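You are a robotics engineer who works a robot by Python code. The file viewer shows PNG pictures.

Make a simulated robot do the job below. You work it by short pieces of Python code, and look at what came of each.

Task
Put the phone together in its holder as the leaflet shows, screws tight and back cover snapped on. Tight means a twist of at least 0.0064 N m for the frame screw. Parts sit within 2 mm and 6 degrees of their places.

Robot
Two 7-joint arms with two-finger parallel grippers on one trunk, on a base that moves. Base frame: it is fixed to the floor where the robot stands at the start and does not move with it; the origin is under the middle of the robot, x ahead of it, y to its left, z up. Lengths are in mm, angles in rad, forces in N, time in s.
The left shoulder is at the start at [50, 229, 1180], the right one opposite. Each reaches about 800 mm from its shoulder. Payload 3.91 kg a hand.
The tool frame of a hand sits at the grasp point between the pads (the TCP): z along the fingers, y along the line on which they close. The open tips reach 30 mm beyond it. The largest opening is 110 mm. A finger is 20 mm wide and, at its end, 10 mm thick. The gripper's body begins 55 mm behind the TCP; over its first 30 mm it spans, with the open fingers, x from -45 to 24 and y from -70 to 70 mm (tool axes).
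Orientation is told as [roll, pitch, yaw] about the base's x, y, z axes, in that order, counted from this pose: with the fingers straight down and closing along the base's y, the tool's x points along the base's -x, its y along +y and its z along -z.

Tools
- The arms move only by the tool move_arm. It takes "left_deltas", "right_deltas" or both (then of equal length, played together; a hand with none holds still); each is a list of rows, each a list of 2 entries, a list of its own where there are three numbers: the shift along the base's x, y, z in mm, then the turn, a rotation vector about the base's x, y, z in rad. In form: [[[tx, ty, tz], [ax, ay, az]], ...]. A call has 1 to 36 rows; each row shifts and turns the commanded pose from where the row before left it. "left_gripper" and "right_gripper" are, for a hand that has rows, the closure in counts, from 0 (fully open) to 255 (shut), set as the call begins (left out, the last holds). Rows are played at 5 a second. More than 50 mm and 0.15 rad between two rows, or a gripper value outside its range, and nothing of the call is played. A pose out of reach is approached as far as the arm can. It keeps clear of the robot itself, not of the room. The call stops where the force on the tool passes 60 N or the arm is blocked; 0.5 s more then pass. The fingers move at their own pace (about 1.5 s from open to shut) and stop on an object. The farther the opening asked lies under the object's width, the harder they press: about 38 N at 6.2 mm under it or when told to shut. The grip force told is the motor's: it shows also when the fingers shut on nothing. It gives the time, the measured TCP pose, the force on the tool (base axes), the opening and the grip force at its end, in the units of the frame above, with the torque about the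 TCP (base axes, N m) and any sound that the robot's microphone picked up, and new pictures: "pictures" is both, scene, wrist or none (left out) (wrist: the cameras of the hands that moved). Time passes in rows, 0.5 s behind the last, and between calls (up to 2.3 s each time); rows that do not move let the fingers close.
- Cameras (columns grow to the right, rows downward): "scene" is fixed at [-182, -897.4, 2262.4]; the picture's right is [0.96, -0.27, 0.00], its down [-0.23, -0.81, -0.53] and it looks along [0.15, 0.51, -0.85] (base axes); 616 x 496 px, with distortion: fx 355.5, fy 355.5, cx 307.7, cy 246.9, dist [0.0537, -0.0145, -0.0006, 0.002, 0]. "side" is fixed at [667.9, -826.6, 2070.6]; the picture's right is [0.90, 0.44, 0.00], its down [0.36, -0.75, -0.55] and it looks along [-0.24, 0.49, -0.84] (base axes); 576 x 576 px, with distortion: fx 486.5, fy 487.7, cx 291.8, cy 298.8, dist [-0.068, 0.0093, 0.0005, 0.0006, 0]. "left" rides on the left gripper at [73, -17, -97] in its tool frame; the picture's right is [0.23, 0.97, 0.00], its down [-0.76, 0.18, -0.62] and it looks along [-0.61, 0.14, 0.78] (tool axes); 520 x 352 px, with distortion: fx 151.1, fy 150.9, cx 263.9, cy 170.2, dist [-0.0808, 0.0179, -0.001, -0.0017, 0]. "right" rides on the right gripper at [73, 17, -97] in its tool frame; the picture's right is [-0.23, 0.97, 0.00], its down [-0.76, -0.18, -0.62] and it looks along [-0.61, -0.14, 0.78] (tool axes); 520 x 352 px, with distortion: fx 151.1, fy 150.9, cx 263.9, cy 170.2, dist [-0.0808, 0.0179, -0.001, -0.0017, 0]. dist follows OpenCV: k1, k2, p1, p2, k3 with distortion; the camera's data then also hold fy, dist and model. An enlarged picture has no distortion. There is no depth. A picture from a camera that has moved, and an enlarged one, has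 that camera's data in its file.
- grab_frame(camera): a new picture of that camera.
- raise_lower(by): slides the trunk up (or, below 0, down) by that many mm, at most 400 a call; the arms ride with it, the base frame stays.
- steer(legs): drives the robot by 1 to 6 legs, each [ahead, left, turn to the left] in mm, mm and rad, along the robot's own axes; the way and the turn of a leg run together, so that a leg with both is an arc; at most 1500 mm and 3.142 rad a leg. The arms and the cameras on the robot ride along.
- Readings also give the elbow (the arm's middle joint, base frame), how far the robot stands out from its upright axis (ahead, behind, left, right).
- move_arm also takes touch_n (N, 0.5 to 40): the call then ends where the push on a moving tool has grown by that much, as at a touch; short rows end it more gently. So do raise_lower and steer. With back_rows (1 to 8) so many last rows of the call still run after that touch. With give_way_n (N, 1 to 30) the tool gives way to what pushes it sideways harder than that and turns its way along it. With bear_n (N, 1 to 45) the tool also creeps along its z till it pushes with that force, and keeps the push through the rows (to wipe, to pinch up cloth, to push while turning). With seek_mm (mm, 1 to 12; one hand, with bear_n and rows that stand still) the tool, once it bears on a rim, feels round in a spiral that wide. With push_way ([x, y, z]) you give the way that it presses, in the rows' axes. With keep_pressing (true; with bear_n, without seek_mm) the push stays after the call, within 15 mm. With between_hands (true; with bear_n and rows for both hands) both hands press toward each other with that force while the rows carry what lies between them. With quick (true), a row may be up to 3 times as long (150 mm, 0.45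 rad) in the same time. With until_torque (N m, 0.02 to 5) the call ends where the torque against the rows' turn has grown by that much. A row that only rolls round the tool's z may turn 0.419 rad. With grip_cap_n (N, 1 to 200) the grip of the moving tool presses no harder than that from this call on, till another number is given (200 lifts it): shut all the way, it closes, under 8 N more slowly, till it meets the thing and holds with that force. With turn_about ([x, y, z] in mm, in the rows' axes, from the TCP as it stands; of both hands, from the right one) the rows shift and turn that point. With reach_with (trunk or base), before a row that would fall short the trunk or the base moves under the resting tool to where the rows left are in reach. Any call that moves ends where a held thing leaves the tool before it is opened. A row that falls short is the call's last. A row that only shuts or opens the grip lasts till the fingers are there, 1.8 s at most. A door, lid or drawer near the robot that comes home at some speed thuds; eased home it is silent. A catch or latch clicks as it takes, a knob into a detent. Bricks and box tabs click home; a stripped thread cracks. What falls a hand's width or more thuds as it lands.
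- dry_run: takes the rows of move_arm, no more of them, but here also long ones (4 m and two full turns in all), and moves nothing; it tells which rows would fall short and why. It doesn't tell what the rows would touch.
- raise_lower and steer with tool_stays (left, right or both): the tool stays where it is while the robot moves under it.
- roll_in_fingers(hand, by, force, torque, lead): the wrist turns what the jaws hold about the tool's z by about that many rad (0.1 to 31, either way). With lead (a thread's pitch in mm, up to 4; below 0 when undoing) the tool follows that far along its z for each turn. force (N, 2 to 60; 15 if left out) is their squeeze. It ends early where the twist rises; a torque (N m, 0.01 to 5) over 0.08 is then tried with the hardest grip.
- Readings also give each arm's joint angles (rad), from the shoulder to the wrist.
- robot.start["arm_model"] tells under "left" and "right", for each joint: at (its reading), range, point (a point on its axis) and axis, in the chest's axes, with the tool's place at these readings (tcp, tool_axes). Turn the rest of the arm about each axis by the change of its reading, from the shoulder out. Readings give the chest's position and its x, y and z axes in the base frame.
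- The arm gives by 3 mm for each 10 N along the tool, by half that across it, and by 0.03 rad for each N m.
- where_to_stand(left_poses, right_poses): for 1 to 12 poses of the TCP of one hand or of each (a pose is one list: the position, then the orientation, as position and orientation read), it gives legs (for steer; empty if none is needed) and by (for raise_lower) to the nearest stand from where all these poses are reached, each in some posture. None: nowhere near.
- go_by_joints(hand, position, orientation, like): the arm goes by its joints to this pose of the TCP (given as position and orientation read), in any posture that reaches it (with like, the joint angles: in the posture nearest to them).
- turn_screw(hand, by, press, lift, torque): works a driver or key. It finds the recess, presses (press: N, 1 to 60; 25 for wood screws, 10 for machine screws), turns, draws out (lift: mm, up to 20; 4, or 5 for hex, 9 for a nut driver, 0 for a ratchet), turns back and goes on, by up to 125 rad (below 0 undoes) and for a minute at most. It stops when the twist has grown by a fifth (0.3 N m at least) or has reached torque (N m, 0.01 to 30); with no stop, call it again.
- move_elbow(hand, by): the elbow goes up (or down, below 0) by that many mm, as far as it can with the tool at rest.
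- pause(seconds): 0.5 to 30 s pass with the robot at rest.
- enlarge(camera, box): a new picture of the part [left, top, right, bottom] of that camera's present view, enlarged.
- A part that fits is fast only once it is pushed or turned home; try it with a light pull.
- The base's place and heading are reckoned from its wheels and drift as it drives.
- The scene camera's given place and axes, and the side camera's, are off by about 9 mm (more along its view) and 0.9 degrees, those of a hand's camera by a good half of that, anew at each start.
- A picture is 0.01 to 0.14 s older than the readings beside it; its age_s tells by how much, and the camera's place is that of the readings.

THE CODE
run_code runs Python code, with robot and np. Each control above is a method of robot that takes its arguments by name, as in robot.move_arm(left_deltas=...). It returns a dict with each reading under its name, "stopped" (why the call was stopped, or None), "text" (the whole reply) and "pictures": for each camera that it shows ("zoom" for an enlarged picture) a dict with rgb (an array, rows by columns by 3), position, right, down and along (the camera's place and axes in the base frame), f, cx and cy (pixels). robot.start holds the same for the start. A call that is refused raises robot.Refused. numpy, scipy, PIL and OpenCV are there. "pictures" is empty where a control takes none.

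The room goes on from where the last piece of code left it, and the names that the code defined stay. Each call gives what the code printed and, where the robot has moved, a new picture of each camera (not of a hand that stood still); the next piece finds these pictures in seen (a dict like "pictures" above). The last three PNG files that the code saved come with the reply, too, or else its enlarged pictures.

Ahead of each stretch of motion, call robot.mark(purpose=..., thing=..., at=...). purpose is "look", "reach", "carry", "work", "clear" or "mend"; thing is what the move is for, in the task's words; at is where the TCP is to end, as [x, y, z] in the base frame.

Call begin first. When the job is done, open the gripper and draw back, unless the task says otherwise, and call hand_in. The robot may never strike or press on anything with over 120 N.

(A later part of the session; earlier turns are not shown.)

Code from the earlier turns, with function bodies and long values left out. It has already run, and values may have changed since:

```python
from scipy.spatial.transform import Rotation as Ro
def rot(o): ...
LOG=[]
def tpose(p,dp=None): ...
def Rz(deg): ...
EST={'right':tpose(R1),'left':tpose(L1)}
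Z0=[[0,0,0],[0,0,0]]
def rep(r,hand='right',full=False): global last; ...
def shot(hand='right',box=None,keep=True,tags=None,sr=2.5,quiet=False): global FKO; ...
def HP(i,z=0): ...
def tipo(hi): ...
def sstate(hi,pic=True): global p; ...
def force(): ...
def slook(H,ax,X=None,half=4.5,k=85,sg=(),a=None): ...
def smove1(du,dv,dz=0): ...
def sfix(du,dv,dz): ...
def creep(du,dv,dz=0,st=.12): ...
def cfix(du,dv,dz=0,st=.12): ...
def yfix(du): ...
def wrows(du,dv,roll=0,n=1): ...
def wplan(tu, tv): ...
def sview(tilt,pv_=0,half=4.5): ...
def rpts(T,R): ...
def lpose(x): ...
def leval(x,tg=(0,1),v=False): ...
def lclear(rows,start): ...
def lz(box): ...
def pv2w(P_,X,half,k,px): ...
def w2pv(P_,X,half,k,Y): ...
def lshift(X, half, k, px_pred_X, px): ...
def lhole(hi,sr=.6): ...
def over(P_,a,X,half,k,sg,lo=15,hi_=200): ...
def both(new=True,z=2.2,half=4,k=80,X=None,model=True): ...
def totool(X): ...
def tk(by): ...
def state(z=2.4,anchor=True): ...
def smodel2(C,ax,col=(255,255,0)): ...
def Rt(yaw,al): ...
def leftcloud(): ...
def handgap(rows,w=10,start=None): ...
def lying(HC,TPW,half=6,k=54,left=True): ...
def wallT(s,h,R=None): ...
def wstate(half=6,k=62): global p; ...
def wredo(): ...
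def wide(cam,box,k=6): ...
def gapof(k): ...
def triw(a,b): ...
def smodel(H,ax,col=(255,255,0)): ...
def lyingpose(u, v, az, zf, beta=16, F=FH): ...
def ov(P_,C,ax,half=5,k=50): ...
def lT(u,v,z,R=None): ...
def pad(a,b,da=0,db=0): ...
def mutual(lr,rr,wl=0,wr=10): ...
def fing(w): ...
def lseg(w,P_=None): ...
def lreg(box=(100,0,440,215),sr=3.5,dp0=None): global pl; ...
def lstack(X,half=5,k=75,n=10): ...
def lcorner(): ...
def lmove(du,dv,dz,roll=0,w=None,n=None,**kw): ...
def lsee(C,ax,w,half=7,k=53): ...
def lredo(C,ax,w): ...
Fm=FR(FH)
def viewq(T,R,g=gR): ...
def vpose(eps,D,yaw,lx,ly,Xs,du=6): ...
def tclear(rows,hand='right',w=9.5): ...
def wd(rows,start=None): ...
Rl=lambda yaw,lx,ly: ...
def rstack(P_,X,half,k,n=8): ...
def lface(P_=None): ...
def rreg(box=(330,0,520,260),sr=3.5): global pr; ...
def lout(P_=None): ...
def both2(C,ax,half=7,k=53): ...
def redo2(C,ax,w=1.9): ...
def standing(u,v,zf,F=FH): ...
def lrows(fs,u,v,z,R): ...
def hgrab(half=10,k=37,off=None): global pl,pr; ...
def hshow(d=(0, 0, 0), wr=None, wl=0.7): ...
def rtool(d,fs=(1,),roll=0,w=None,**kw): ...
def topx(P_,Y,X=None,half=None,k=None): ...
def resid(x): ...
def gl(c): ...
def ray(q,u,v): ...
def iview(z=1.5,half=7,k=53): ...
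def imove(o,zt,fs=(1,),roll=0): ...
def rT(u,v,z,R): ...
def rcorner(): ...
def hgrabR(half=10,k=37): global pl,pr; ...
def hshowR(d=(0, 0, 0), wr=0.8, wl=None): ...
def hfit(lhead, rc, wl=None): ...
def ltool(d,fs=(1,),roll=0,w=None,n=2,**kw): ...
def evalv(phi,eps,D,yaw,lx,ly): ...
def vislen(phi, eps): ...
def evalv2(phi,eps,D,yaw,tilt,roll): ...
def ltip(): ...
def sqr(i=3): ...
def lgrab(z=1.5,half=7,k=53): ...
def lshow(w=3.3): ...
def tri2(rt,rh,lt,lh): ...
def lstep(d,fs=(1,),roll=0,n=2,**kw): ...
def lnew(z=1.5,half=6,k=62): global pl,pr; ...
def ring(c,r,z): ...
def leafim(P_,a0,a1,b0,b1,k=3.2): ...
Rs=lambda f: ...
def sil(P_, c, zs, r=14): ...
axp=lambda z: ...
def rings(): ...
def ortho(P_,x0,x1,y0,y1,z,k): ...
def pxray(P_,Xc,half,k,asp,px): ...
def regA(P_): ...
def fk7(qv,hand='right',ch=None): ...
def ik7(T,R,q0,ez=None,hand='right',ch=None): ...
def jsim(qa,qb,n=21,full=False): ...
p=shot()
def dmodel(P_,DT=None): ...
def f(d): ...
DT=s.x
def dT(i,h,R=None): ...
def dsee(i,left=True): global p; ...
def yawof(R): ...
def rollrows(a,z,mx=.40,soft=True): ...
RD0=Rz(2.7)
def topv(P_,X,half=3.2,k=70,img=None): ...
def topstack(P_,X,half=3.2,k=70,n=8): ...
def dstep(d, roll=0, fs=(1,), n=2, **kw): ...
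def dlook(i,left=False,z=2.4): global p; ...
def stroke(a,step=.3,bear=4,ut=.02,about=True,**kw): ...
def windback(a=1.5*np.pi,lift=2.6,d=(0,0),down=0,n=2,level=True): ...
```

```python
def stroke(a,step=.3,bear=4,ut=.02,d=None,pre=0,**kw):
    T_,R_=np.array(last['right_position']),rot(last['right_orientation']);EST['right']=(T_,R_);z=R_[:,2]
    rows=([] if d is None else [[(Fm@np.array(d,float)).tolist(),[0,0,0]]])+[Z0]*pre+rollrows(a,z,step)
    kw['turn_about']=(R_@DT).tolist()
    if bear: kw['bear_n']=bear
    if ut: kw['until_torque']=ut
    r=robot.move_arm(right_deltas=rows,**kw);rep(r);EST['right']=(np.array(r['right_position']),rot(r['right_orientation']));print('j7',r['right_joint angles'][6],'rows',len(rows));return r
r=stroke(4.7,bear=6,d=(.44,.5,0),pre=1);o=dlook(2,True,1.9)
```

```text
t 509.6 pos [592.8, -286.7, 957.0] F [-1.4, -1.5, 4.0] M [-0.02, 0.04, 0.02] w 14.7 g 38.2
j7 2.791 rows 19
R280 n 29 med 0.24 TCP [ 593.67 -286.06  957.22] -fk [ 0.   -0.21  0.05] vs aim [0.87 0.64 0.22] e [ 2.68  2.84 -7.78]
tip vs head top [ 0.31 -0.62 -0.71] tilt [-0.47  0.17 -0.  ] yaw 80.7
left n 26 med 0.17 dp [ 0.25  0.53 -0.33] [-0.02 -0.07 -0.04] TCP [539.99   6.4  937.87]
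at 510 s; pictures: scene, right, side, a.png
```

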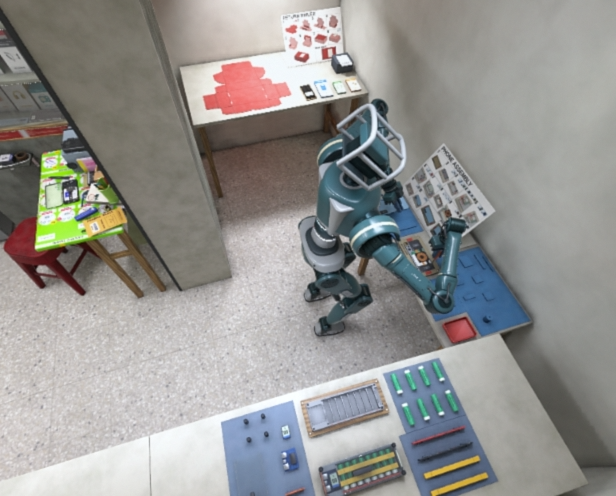

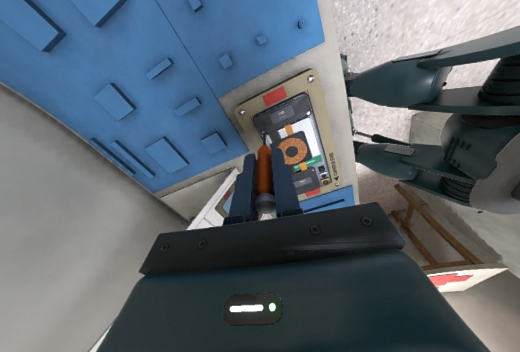

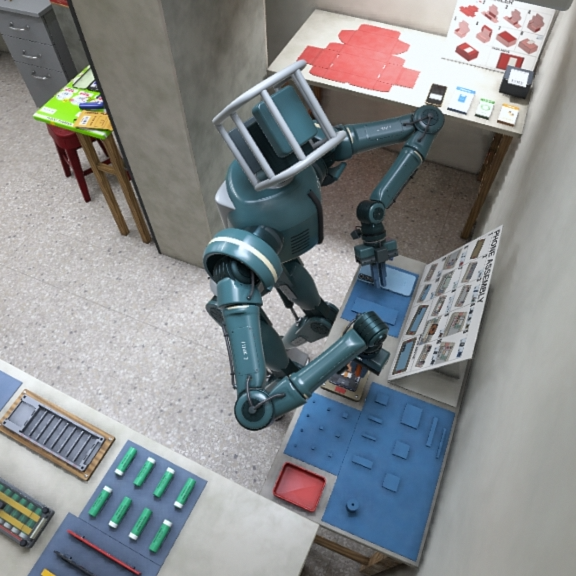

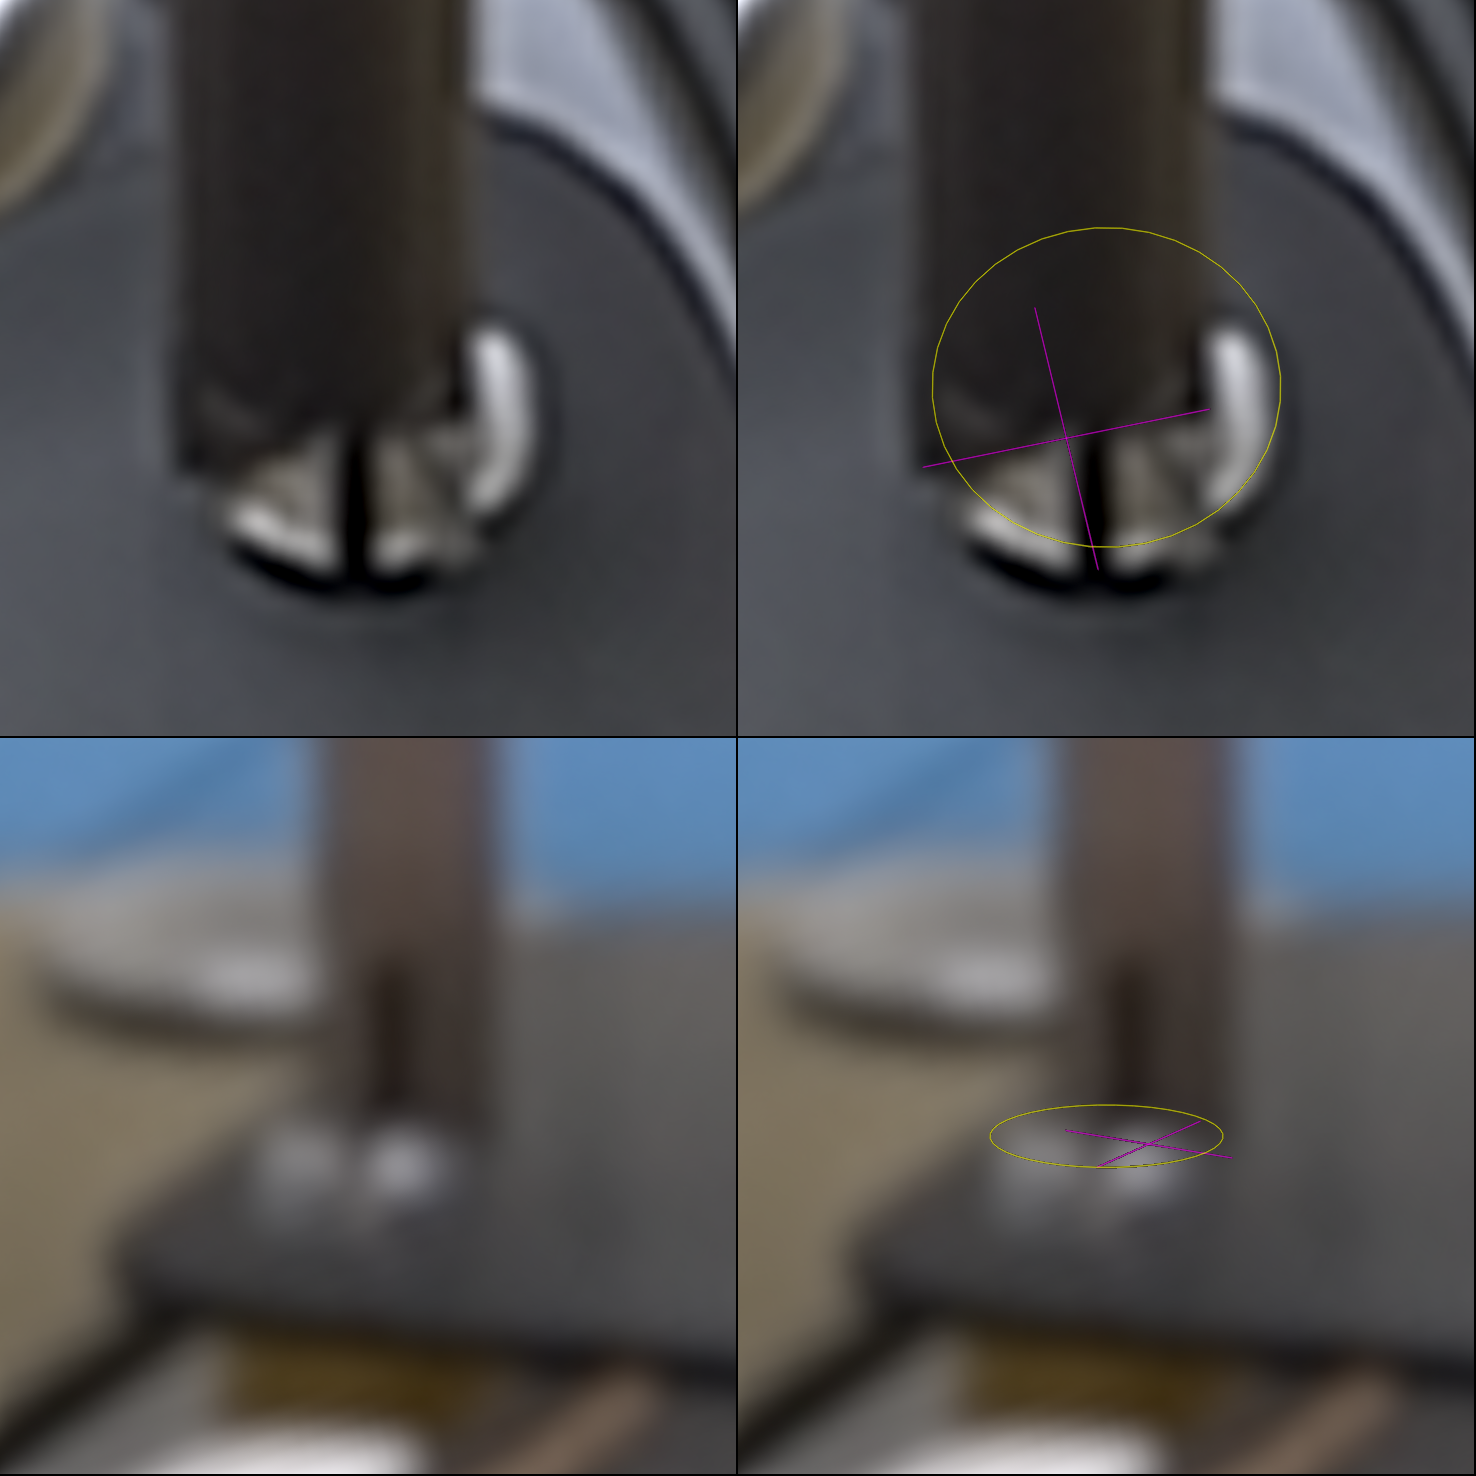

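```python
def windback(j7=-2.8,lift=4.2,d=(0,0),n=1,a=None):
    T_,R_=np.array(last['right_position']),rot(last['right_orientation']);Rm_=tpose(p)[1]
    lv=Ro.from_matrix(Rz(yawof(Rm_))@Rm_.T).as_rotvec();z=Ro.from_rotvec(lv).as_matrix()@R_[:,2]
    a=last['right_joint angles'][6]-j7 if a is None else a
    rows=[[[0,0,lift*.65],[0,0,0]],[(Fm@[d[0],d[1],lift*.35]).tolist(),lv.tolist()]]+rollrows(-a,z,.41)
    r=robot.move_arm(right_deltas=rows+[Z0]*n,turn_about=(R_@DT).tolist());rep(r);EST['right']=(np.array(r['right_position']),rot(r['right_orientation']));print('j7',r['right_joint angles'][6]);return r
r=windback(lift=4.2);o=dlook(2,False,1.75)
```

```text
t 513.3 pos [594.4, -288.5, 958.2] F [0.4, 0.6, -1.1] M [-0.01, 0.0, 0.02] w 14.7 g 38.2
j7 -2.773
R281 n 42 med 0.17 TCP [ 595.24 -287.67  959.42] -fk [ 0.29 -0.08 -0.25] vs aim [0.84 0.83 1.22] e [ 4.25  1.22 -5.57]
tip vs head top [0.58 0.79 1.48] tilt [ 0.16 -0.04  0.  ] yaw 40.7
at 513 s; pictures: scene, right, side, a.png
```

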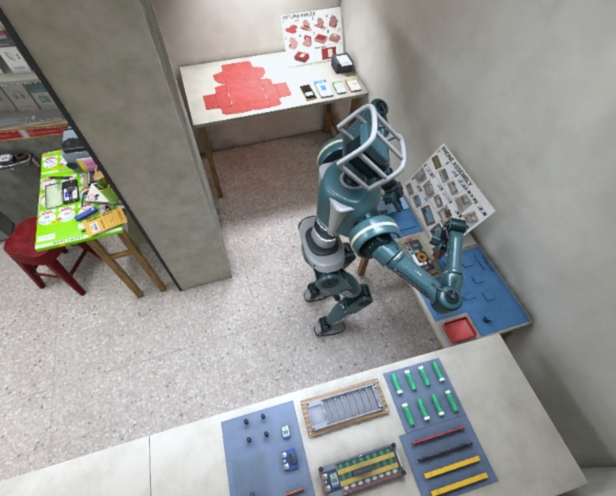

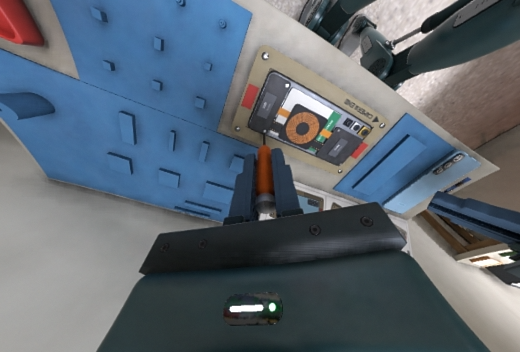

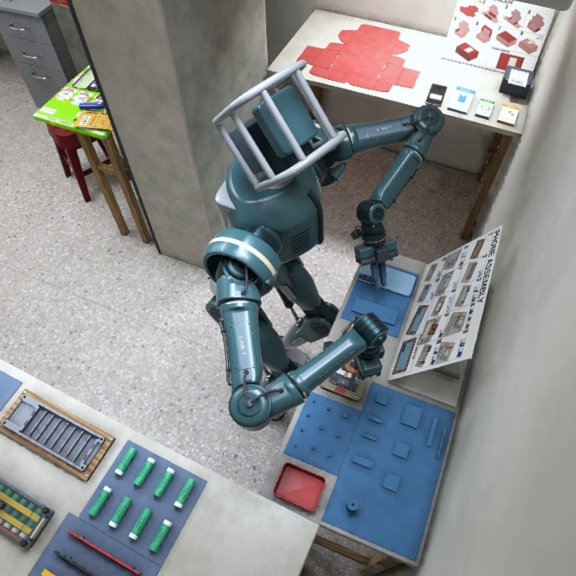

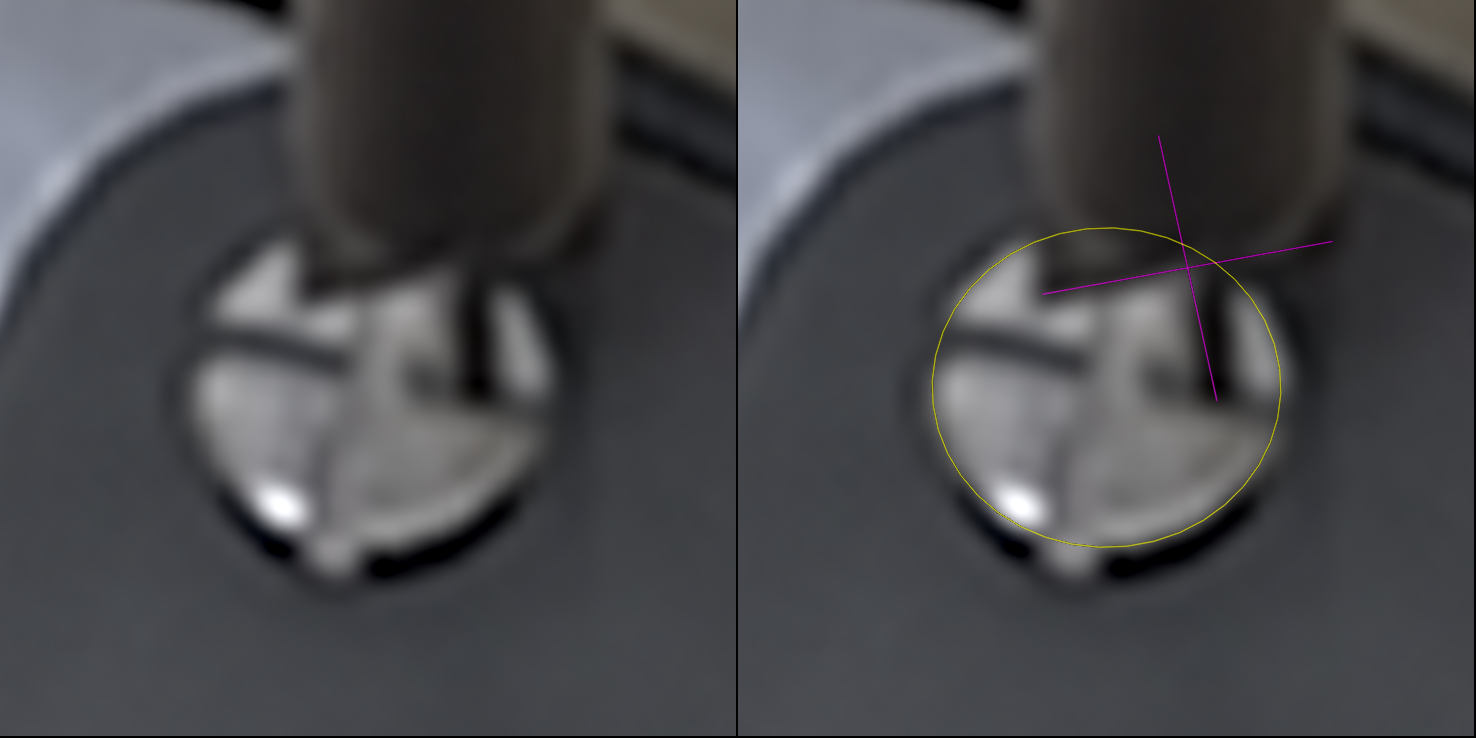

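```python
def stroke(steps,bear=6,ut=.02,pre=1,**kw):
    T_,R_=np.array(last['right_position']),rot(last['right_orientation']);EST['right']=(T_,R_);z=R_[:,2]
    rows=[Z0]*pre+[[[0,0,0],(z*a).tolist()] for a in steps]
    kw['turn_about']=(R_@DT).tolist()
    if bear: kw['bear_n']=bear
    if ut: kw['until_torque']=ut
    r=robot.move_arm(right_deltas=rows,**kw);rep(r);EST['right']=(np.array(r['right_position']),rot(r['right_orientation']));print('j7',r['right_joint angles'][6],'rows',len(rows));return r
def dreg(i):
    global p
    p=shot();T_,R_=tpose(p);o=Fm.T@(T_+R_@DT-HP(i,0));print('tip vs hole',o,'yaw',yawof(R_).round(1));return o
r=dstep([-.58,-.79,-1.5],0,(.65,.35),n=1);o=dreg(2)
if np.hypot(o[0],o[1])<.75:
    r=stroke([.15]+[.32]*12+[.25,.25]+[.18]*6);o=dlook(2,True,1.45)
```

```text
t 514.1 pos [592.3, -287.1, 958.7] F [-0.4, -0.3, 0.1] M [0.02, 0.0, 0.03] w 14.7 g 38.3
R282 n 42 med 0.18 TCP [ 593.52 -286.19  958.46] -fk [ 0.24 -0.36  0.19] vs aim [-0.06  1.76  1.76] e [ 3.35  2.16 -5.03]
tip vs hole [-1.06 -0.88  2.97] yaw 40.8
at 514 s; pictures: scene, side, 12660_zoom.png, 12661_zoom.png, 12662_zoom.png
```

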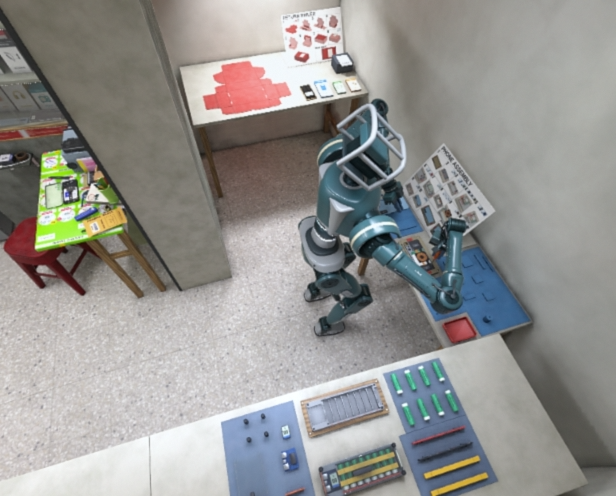

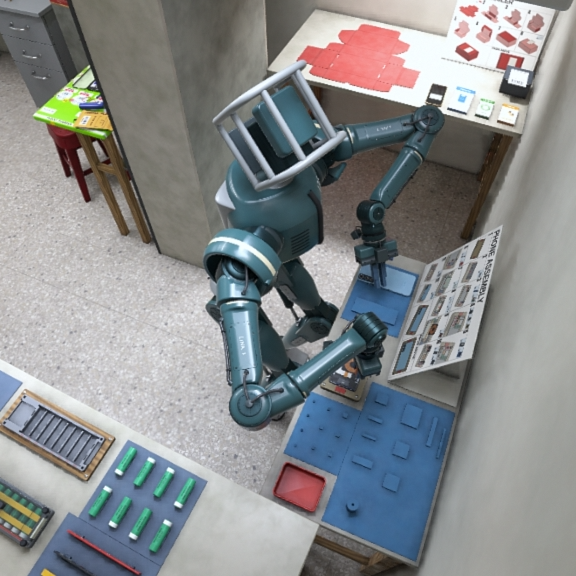

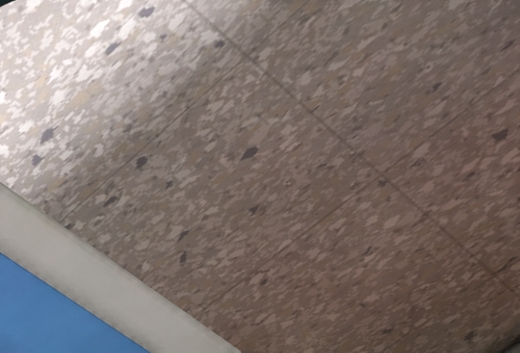

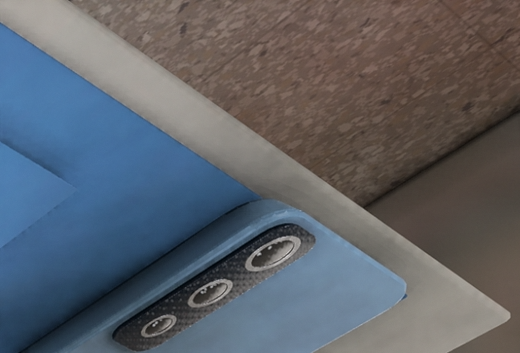

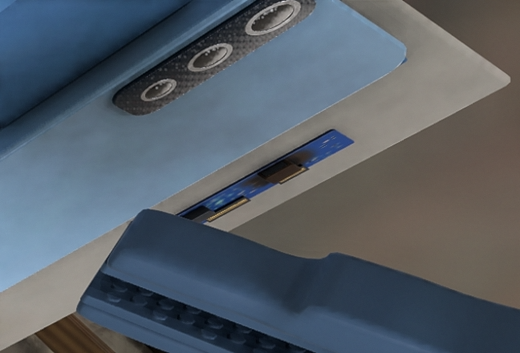

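```python
r=dstep([.8,.65,-.5],0,(.65,.35),n=2);o=dreg(2)
if np.hypot(o[0],o[1])<.75:
    r=stroke([.15]+[.32]*12+[.25,.25]+[.18]*6)
o=dlook(2,True,1.45)
```

```text
t 515.0 pos [593.6, -288.2, 957.0] F [-0.25, 0.27, -0.65] M [-0.03, 0.04, -0.02] w 14.7 g 37.8
R283 n 43 med 0.25 TCP [ 595.36 -288.01  957.71] -fk [ 0.34 -0.02  0.33] vs aim [ 2.37 -0.14 -0.49] e [ 4.5   1.11 -5.29]
tip vs hole [0.86 0.8  2.22] yaw 40.7
R284 n 43 med 0.24 TCP [ 595.37 -288.01  957.72] -fk [ 0.18 -0.01  0.18] vs aim [ 2.38 -0.14 -0.48] e [ 4.51  1.11 -5.27]
tip vs head top [ 0.86  0.8  -0.22] tilt [0.19 0.03 0.  ] yaw 40.7
left n 26 med 0.17 dp [ 0.32  0.37 -0.32] [-0.02 -0.06 -0.05] TCP [540.16   6.24 937.82]
at 515 s; pictures: scene, side, a.png
```

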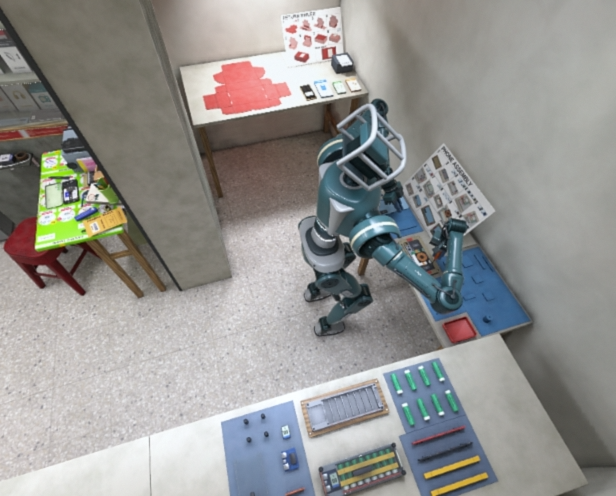

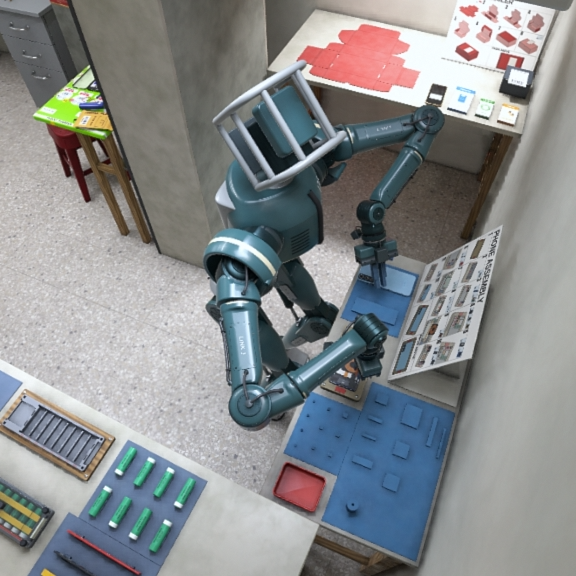

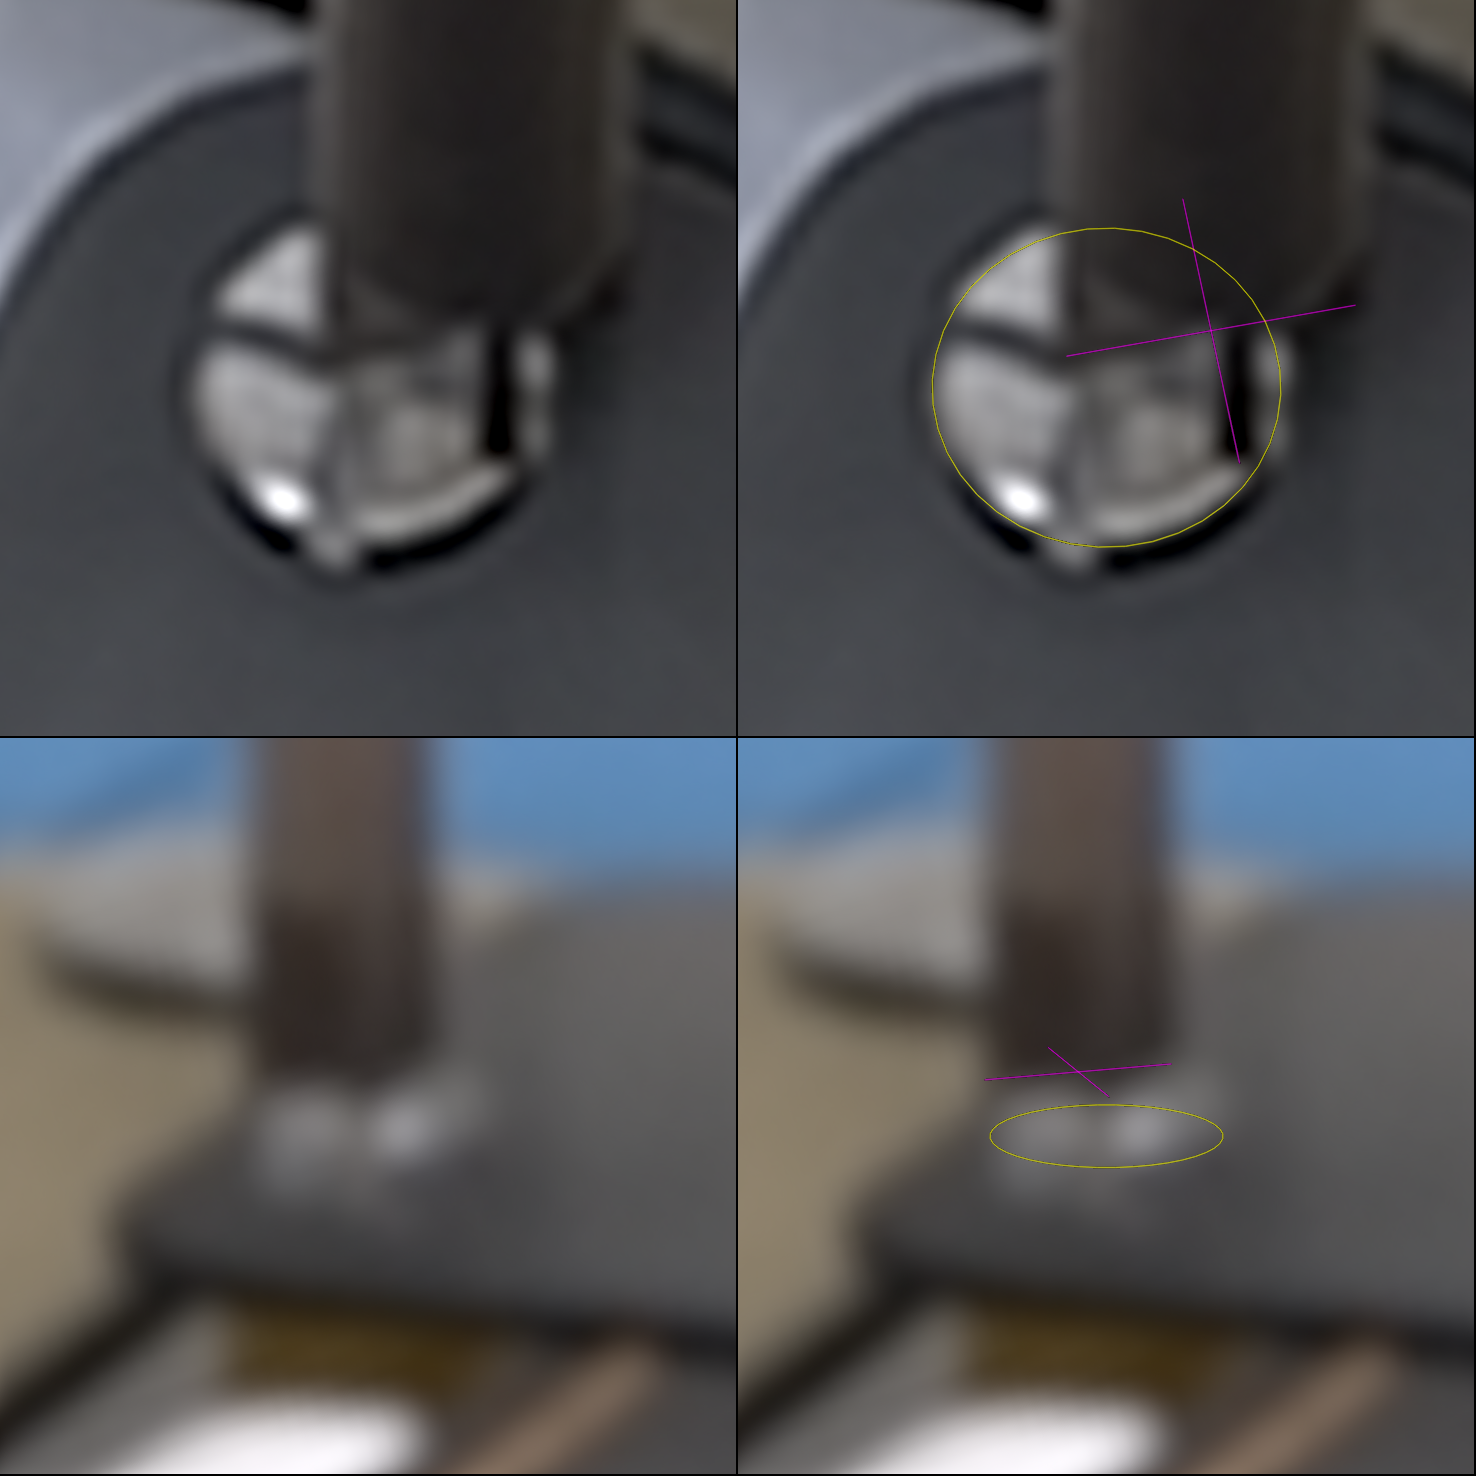

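```python
np.set_printoptions(precision=3,suppress=True,linewidth=170)
for l in LOG[-12:]: print(l['time_s'],np.array(l['right_joint angles']),l['right_position'],l['chest position'])
qv=np.array(last['right_joint angles'])
def jac(qv):
    T,R,_=fk7(qv);X=T+R@DT;J=[]
    for i in range(7):
        q2=qv.copy();q2[i]+=1e-4;T2,R2,_=fk7(q2);J.append(np.r_[Fm.T@(T2+R2@DT-X)/1e-4/1000,Ro.from_matrix(R2@R.T).as_rotvec()/1e-4])
    return np.array(J)
print(jac(qv))
```

```text
417.4 [ 1.468  1.049 -1.288  2.143 -1.511  1.763 -0.513] [592.1, -291.6, 1026.8] [216.4, -59.5, 1171.0]
419.3 [ 1.332  1.054 -1.36   2.152 -1.667  1.639 -0.532] [593.6, -289.2, 963.3] [216.6, -59.5, 1171.0]
492.2 [ 1.093  1.004 -1.093  2.138 -1.754  1.758  1.679] [596.8, -288.6, 956.2] [217.2, -57.3, 1169.7]
496.1 [ 1.222  1.035 -1.227  2.154 -1.696  1.703 -2.1  ] [593.9, -287.5, 959.3] [216.8, -58.6, 1167.0]
497.0 [ 1.216  1.033 -1.225  2.15  -1.702  1.703 -2.019] [593.4, -287.5, 959.1] [216.8, -58.6, 1167.0]
497.5 [ 1.213  1.033 -1.227  2.15  -1.705  1.7   -2.021] [594.5, -288.5, 957.0] [216.8, -58.5, 1167.0]
501.6 [ 0.988  0.967 -0.96   2.143 -1.778  1.84   2.815] [594.7, -288.0, 956.7] [216.5, -58.4, 1167.1]
505.2 [ 1.157  1.016 -1.157  2.15  -1.723  1.74  -1.881] [593.3, -286.8, 957.4] [216.9, -58.5, 1166.8]
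509.6 [ 0.93   0.937 -0.885  2.15  -1.808  1.89   2.791] [592.8, -286.7, 957.0] [216.6, -58.5, 1166.7]
513.3 [ 1.206  1.035 -1.208  2.149 -1.7    1.705 -2.773] [594.4, -288.5, 958.2] [217.0, -58.4, 1166.9]
514.1 [ 1.203  1.033 -1.21   2.155 -1.702  1.703 -2.765] [592.3, -287.1, 958.7] [216.9, -58.4, 1167.0]
515.0 [ 1.201  1.035 -1.21   2.147 -1.703  1.702 -2.773] [593.6, -288.2, 957.0] [216.9, -58.4, 1166.9]
[[ 0.011  0.302  0.324  0.009 -1.    -0.   ]
 [ 0.411 -0.02   0.002 -0.361 -0.003 -0.932]
 [-0.074  0.262  0.276  0.484 -0.855 -0.185]
 [-0.177 -0.196  0.043  0.057 -0.18   0.982]
 [-0.144 -0.241  0.001  0.469  0.873  0.133]
 [ 0.243 -0.145  0.    -0.881  0.473  0.003]
 [-0.001 -0.     0.    -0.002  0.003 -1.   ]]
at 515 s; pictures: none, as the robot has not moved
```

```python
np.set_printoptions(precision=2)
r=dstep([-.33,-.3,0],0,(.6,.4),n=1);o=dreg(2)
if np.hypot(o[0],o[1])<1.25:
    r=stroke([.15]+[.32]*12+[.25,.25]+[.18]*6)
o=dlook(2,True,1.45)
```

```text
t 515.8 pos [594.0, -287.4, 957.8] F [-0.6, 1.4, 0.5] M [0.07, 0.06, -0.03] w 14.7 g 37.8
R285 n 42 med 0.24 TCP [ 594.63 -286.71  957.66] -fk [ 0.02  0.05 -0.09] vs aim [1.35 1.18 0.66] e [ 4.08  2.09 -5.33]
tip vs hole [-0.49  0.16  2.18] yaw 40.8
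t 520.7 pos [593.8, -287.4, 957.3] F [-0.3, -0.4, 5.5] M [-0.01, 0.01, -0.01] w 14.7 g 38.2
j7 2.766 rows 22
R286 n 31 med 0.15 TCP [ 594.43 -286.61  957.22] -fk [-0.3   0.07 -0.14] vs aim [ 0.63  0.79 -0.08] e [ 3.88  2.19 -5.77]
tip vs head top [-0.12  0.63 -0.72] tilt [ 0.18 -0.11 -0.  ] yaw 81.9
left n 26 med 0.18 dp [ 0.34  0.45 -0.36] [-0.03 -0.08 -0.04] TCP [539.98   6.42 937.95]
at 521 s; pictures: scene, right, side, a.png
```

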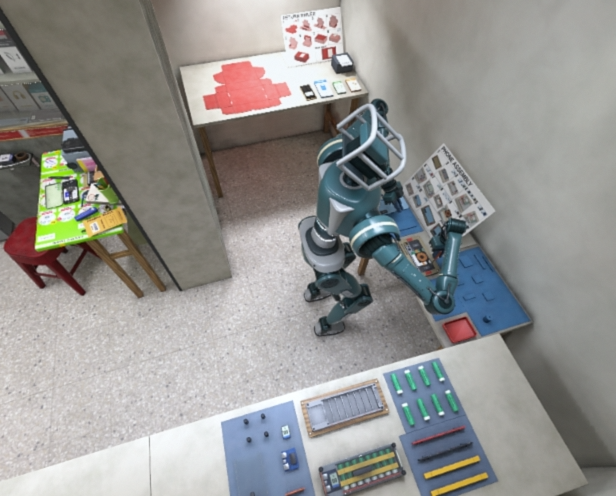

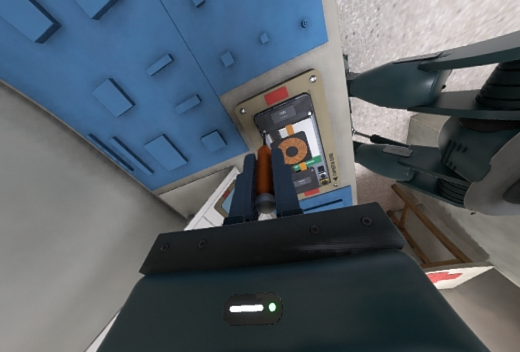

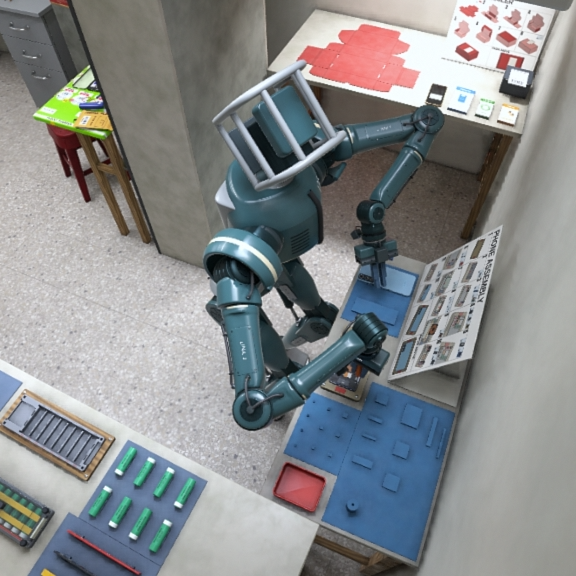

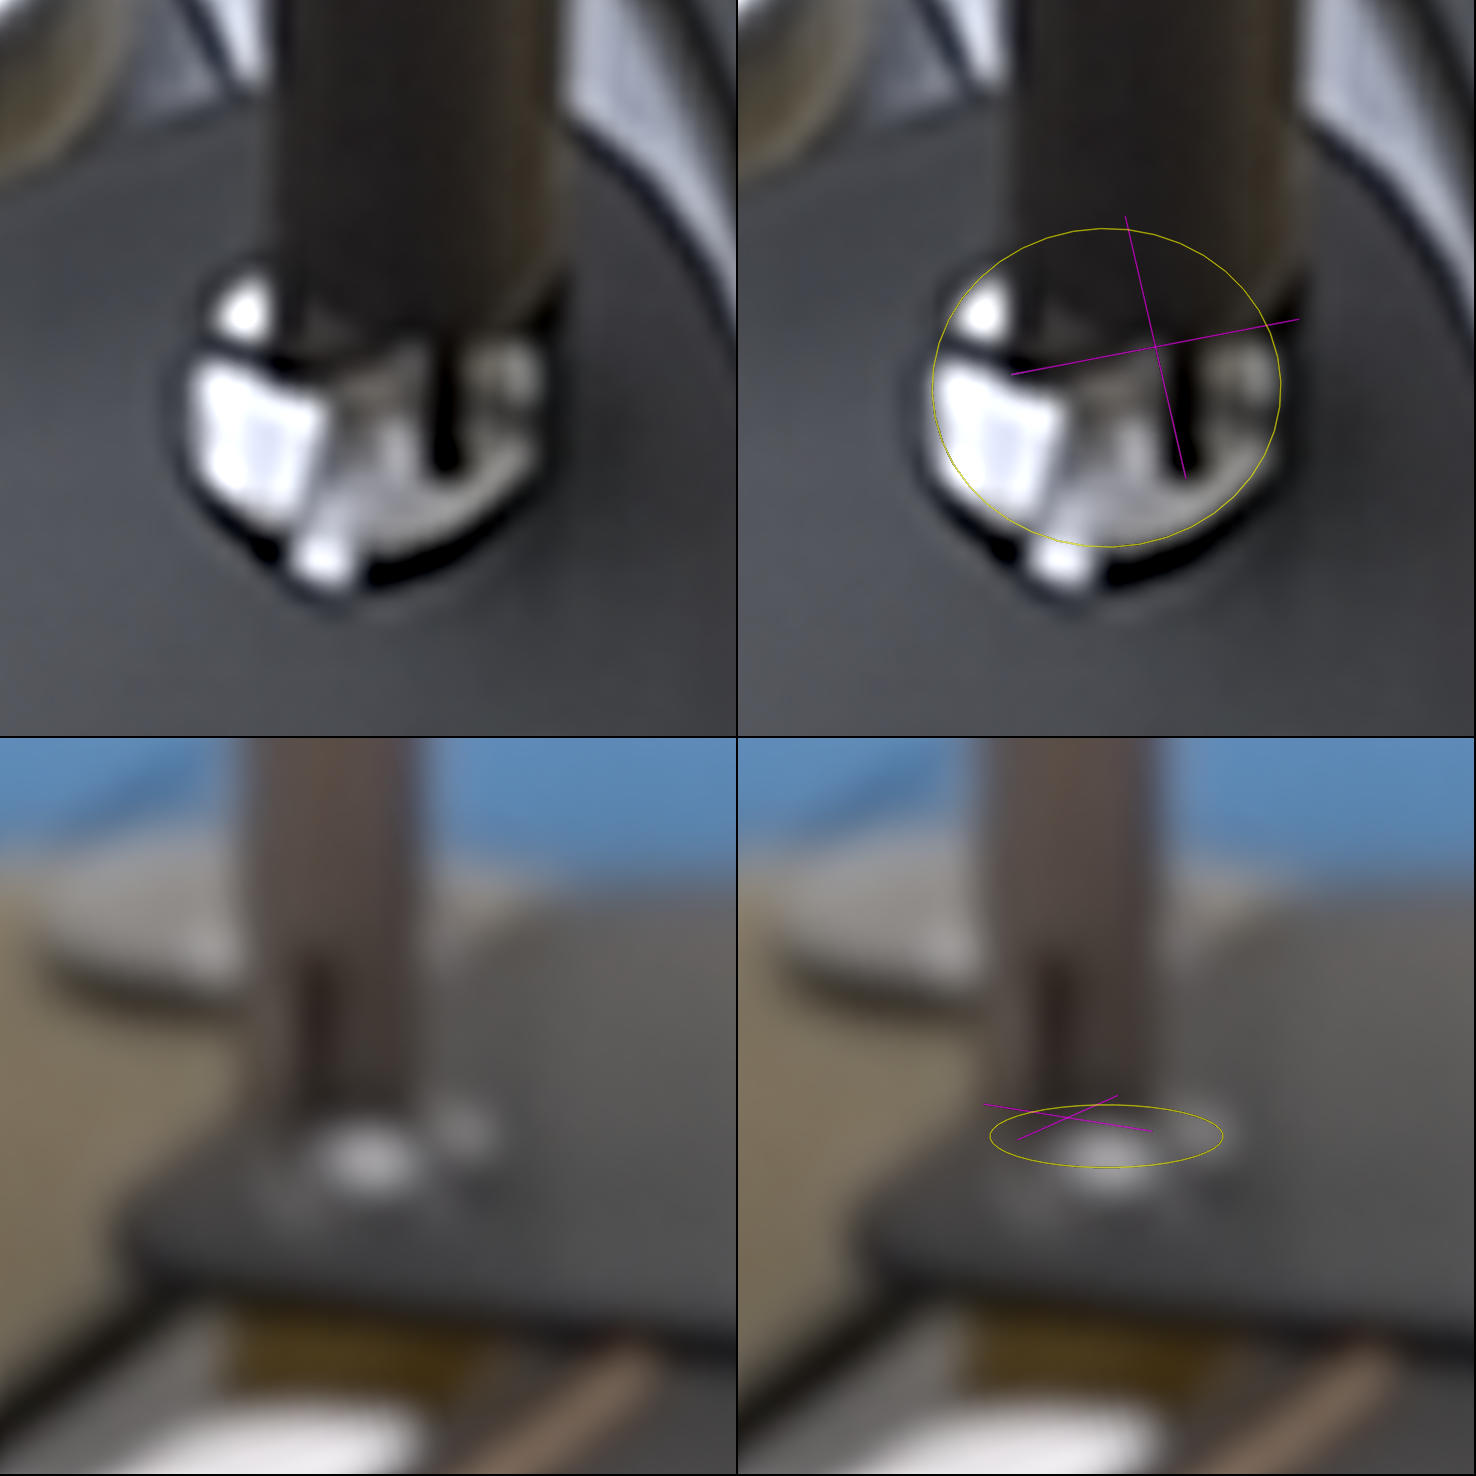

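```python
r=windback(lift=3.6);o=dlook(2,False,1.55)
```

```text
t 524.5 pos [592.6, -286.5, 958.1] F [0.7, 0.1, -1.2] M [0.01, 0.02, -0.04] w 14.7 g 37.5
j7 -2.766
R287 n 40 med 0.19 TCP [ 594.11 -286.01  957.97] -fk [-0.13  0.04  0.31] vs aim [ 1.51  0.49 -0.13] e [ 3.57  2.8  -5.03]
tip vs head top [-0.69 -0.58  0.03] tilt [-0.13  0.15 -0.  ] yaw 40.8
at 524 s; pictures: scene, right, side, a.png
```

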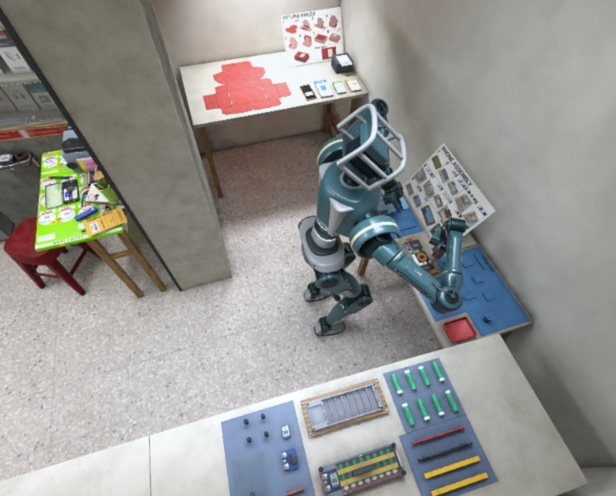

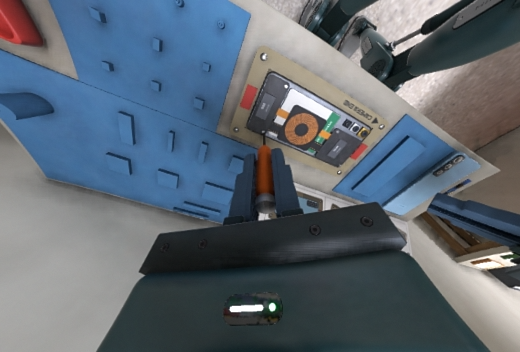

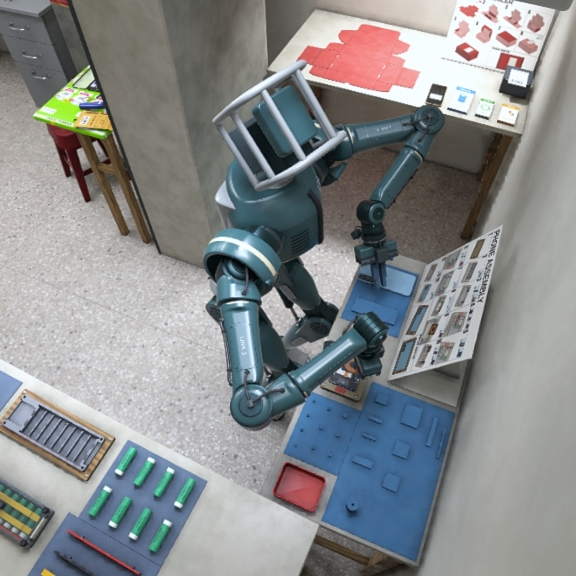

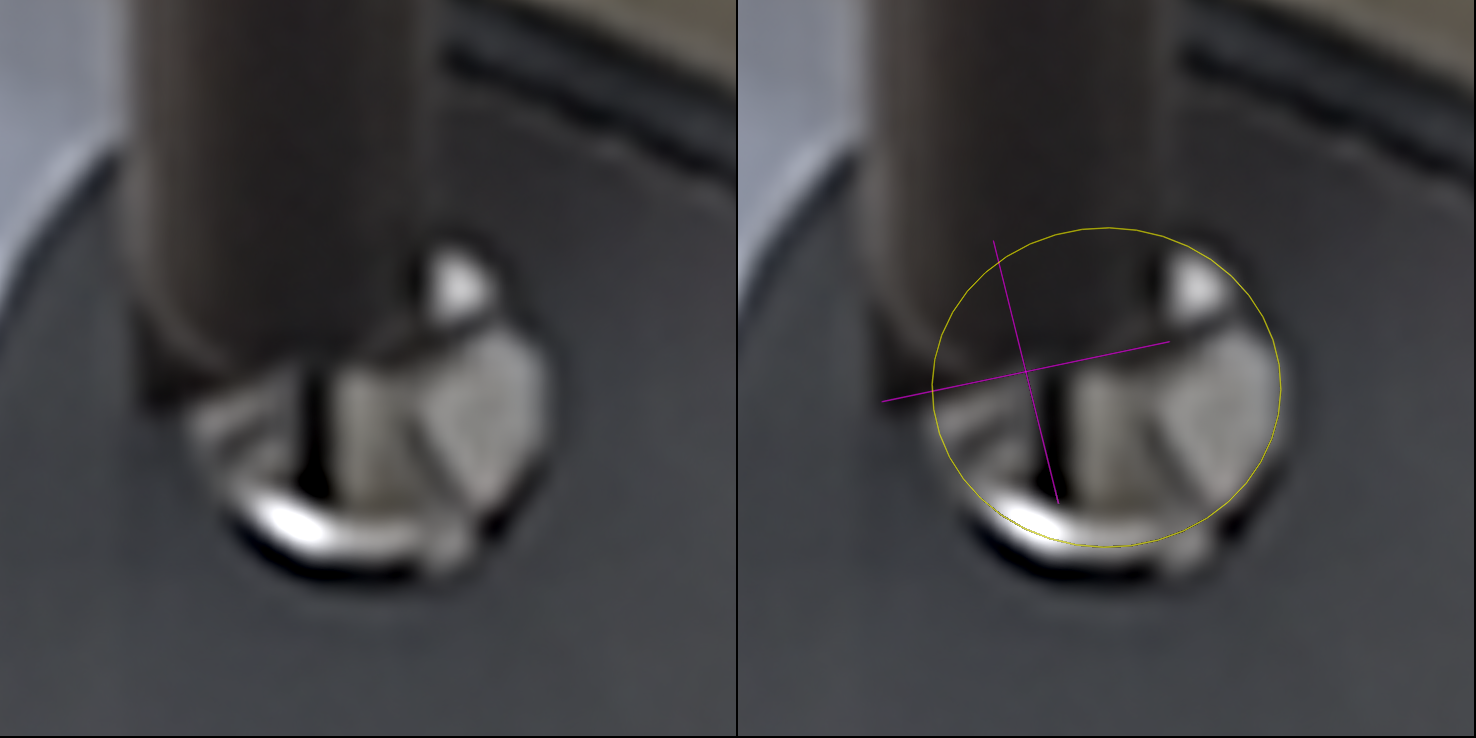

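```python
r=stroke([.12]+[.22]*12,bear=6);o=dlook(2,True,1.45)
```

```text
t 526.6 pos [592.0, -288.0, 958.2] F [-0.1, 0.1, -0.3] M [-0.02, -0.09, 0.01] w 14.7 g 37.8 STOP stopped in row 8 (right hand): the torque grew by the amount asked; the commanded pose is now the measured one
    ['stopped in row 8 (right hand): the torque grew by the amount asked; the commanded pose is now the measured one']
j7 -1.592 rows 14
R288 n 40 med 0.26 TCP [ 593.53 -288.27  957.1 ] -fk [-0.74  0.23 -0.18] vs aim [ 1.53 -0.27 -1.1 ] e [ 2.98  0.53 -5.89]
tip vs head top [ 0.09  0.39 -0.83] tilt [ 0.19 -0.79  0.  ] yaw -27.0
left n 26 med 0.19 dp [ 0.36  0.44 -0.37] [-0.01 -0.06 -0.05] TCP [540.1    6.2  937.87]
at 527 s; pictures: scene, right, side, a.png
```

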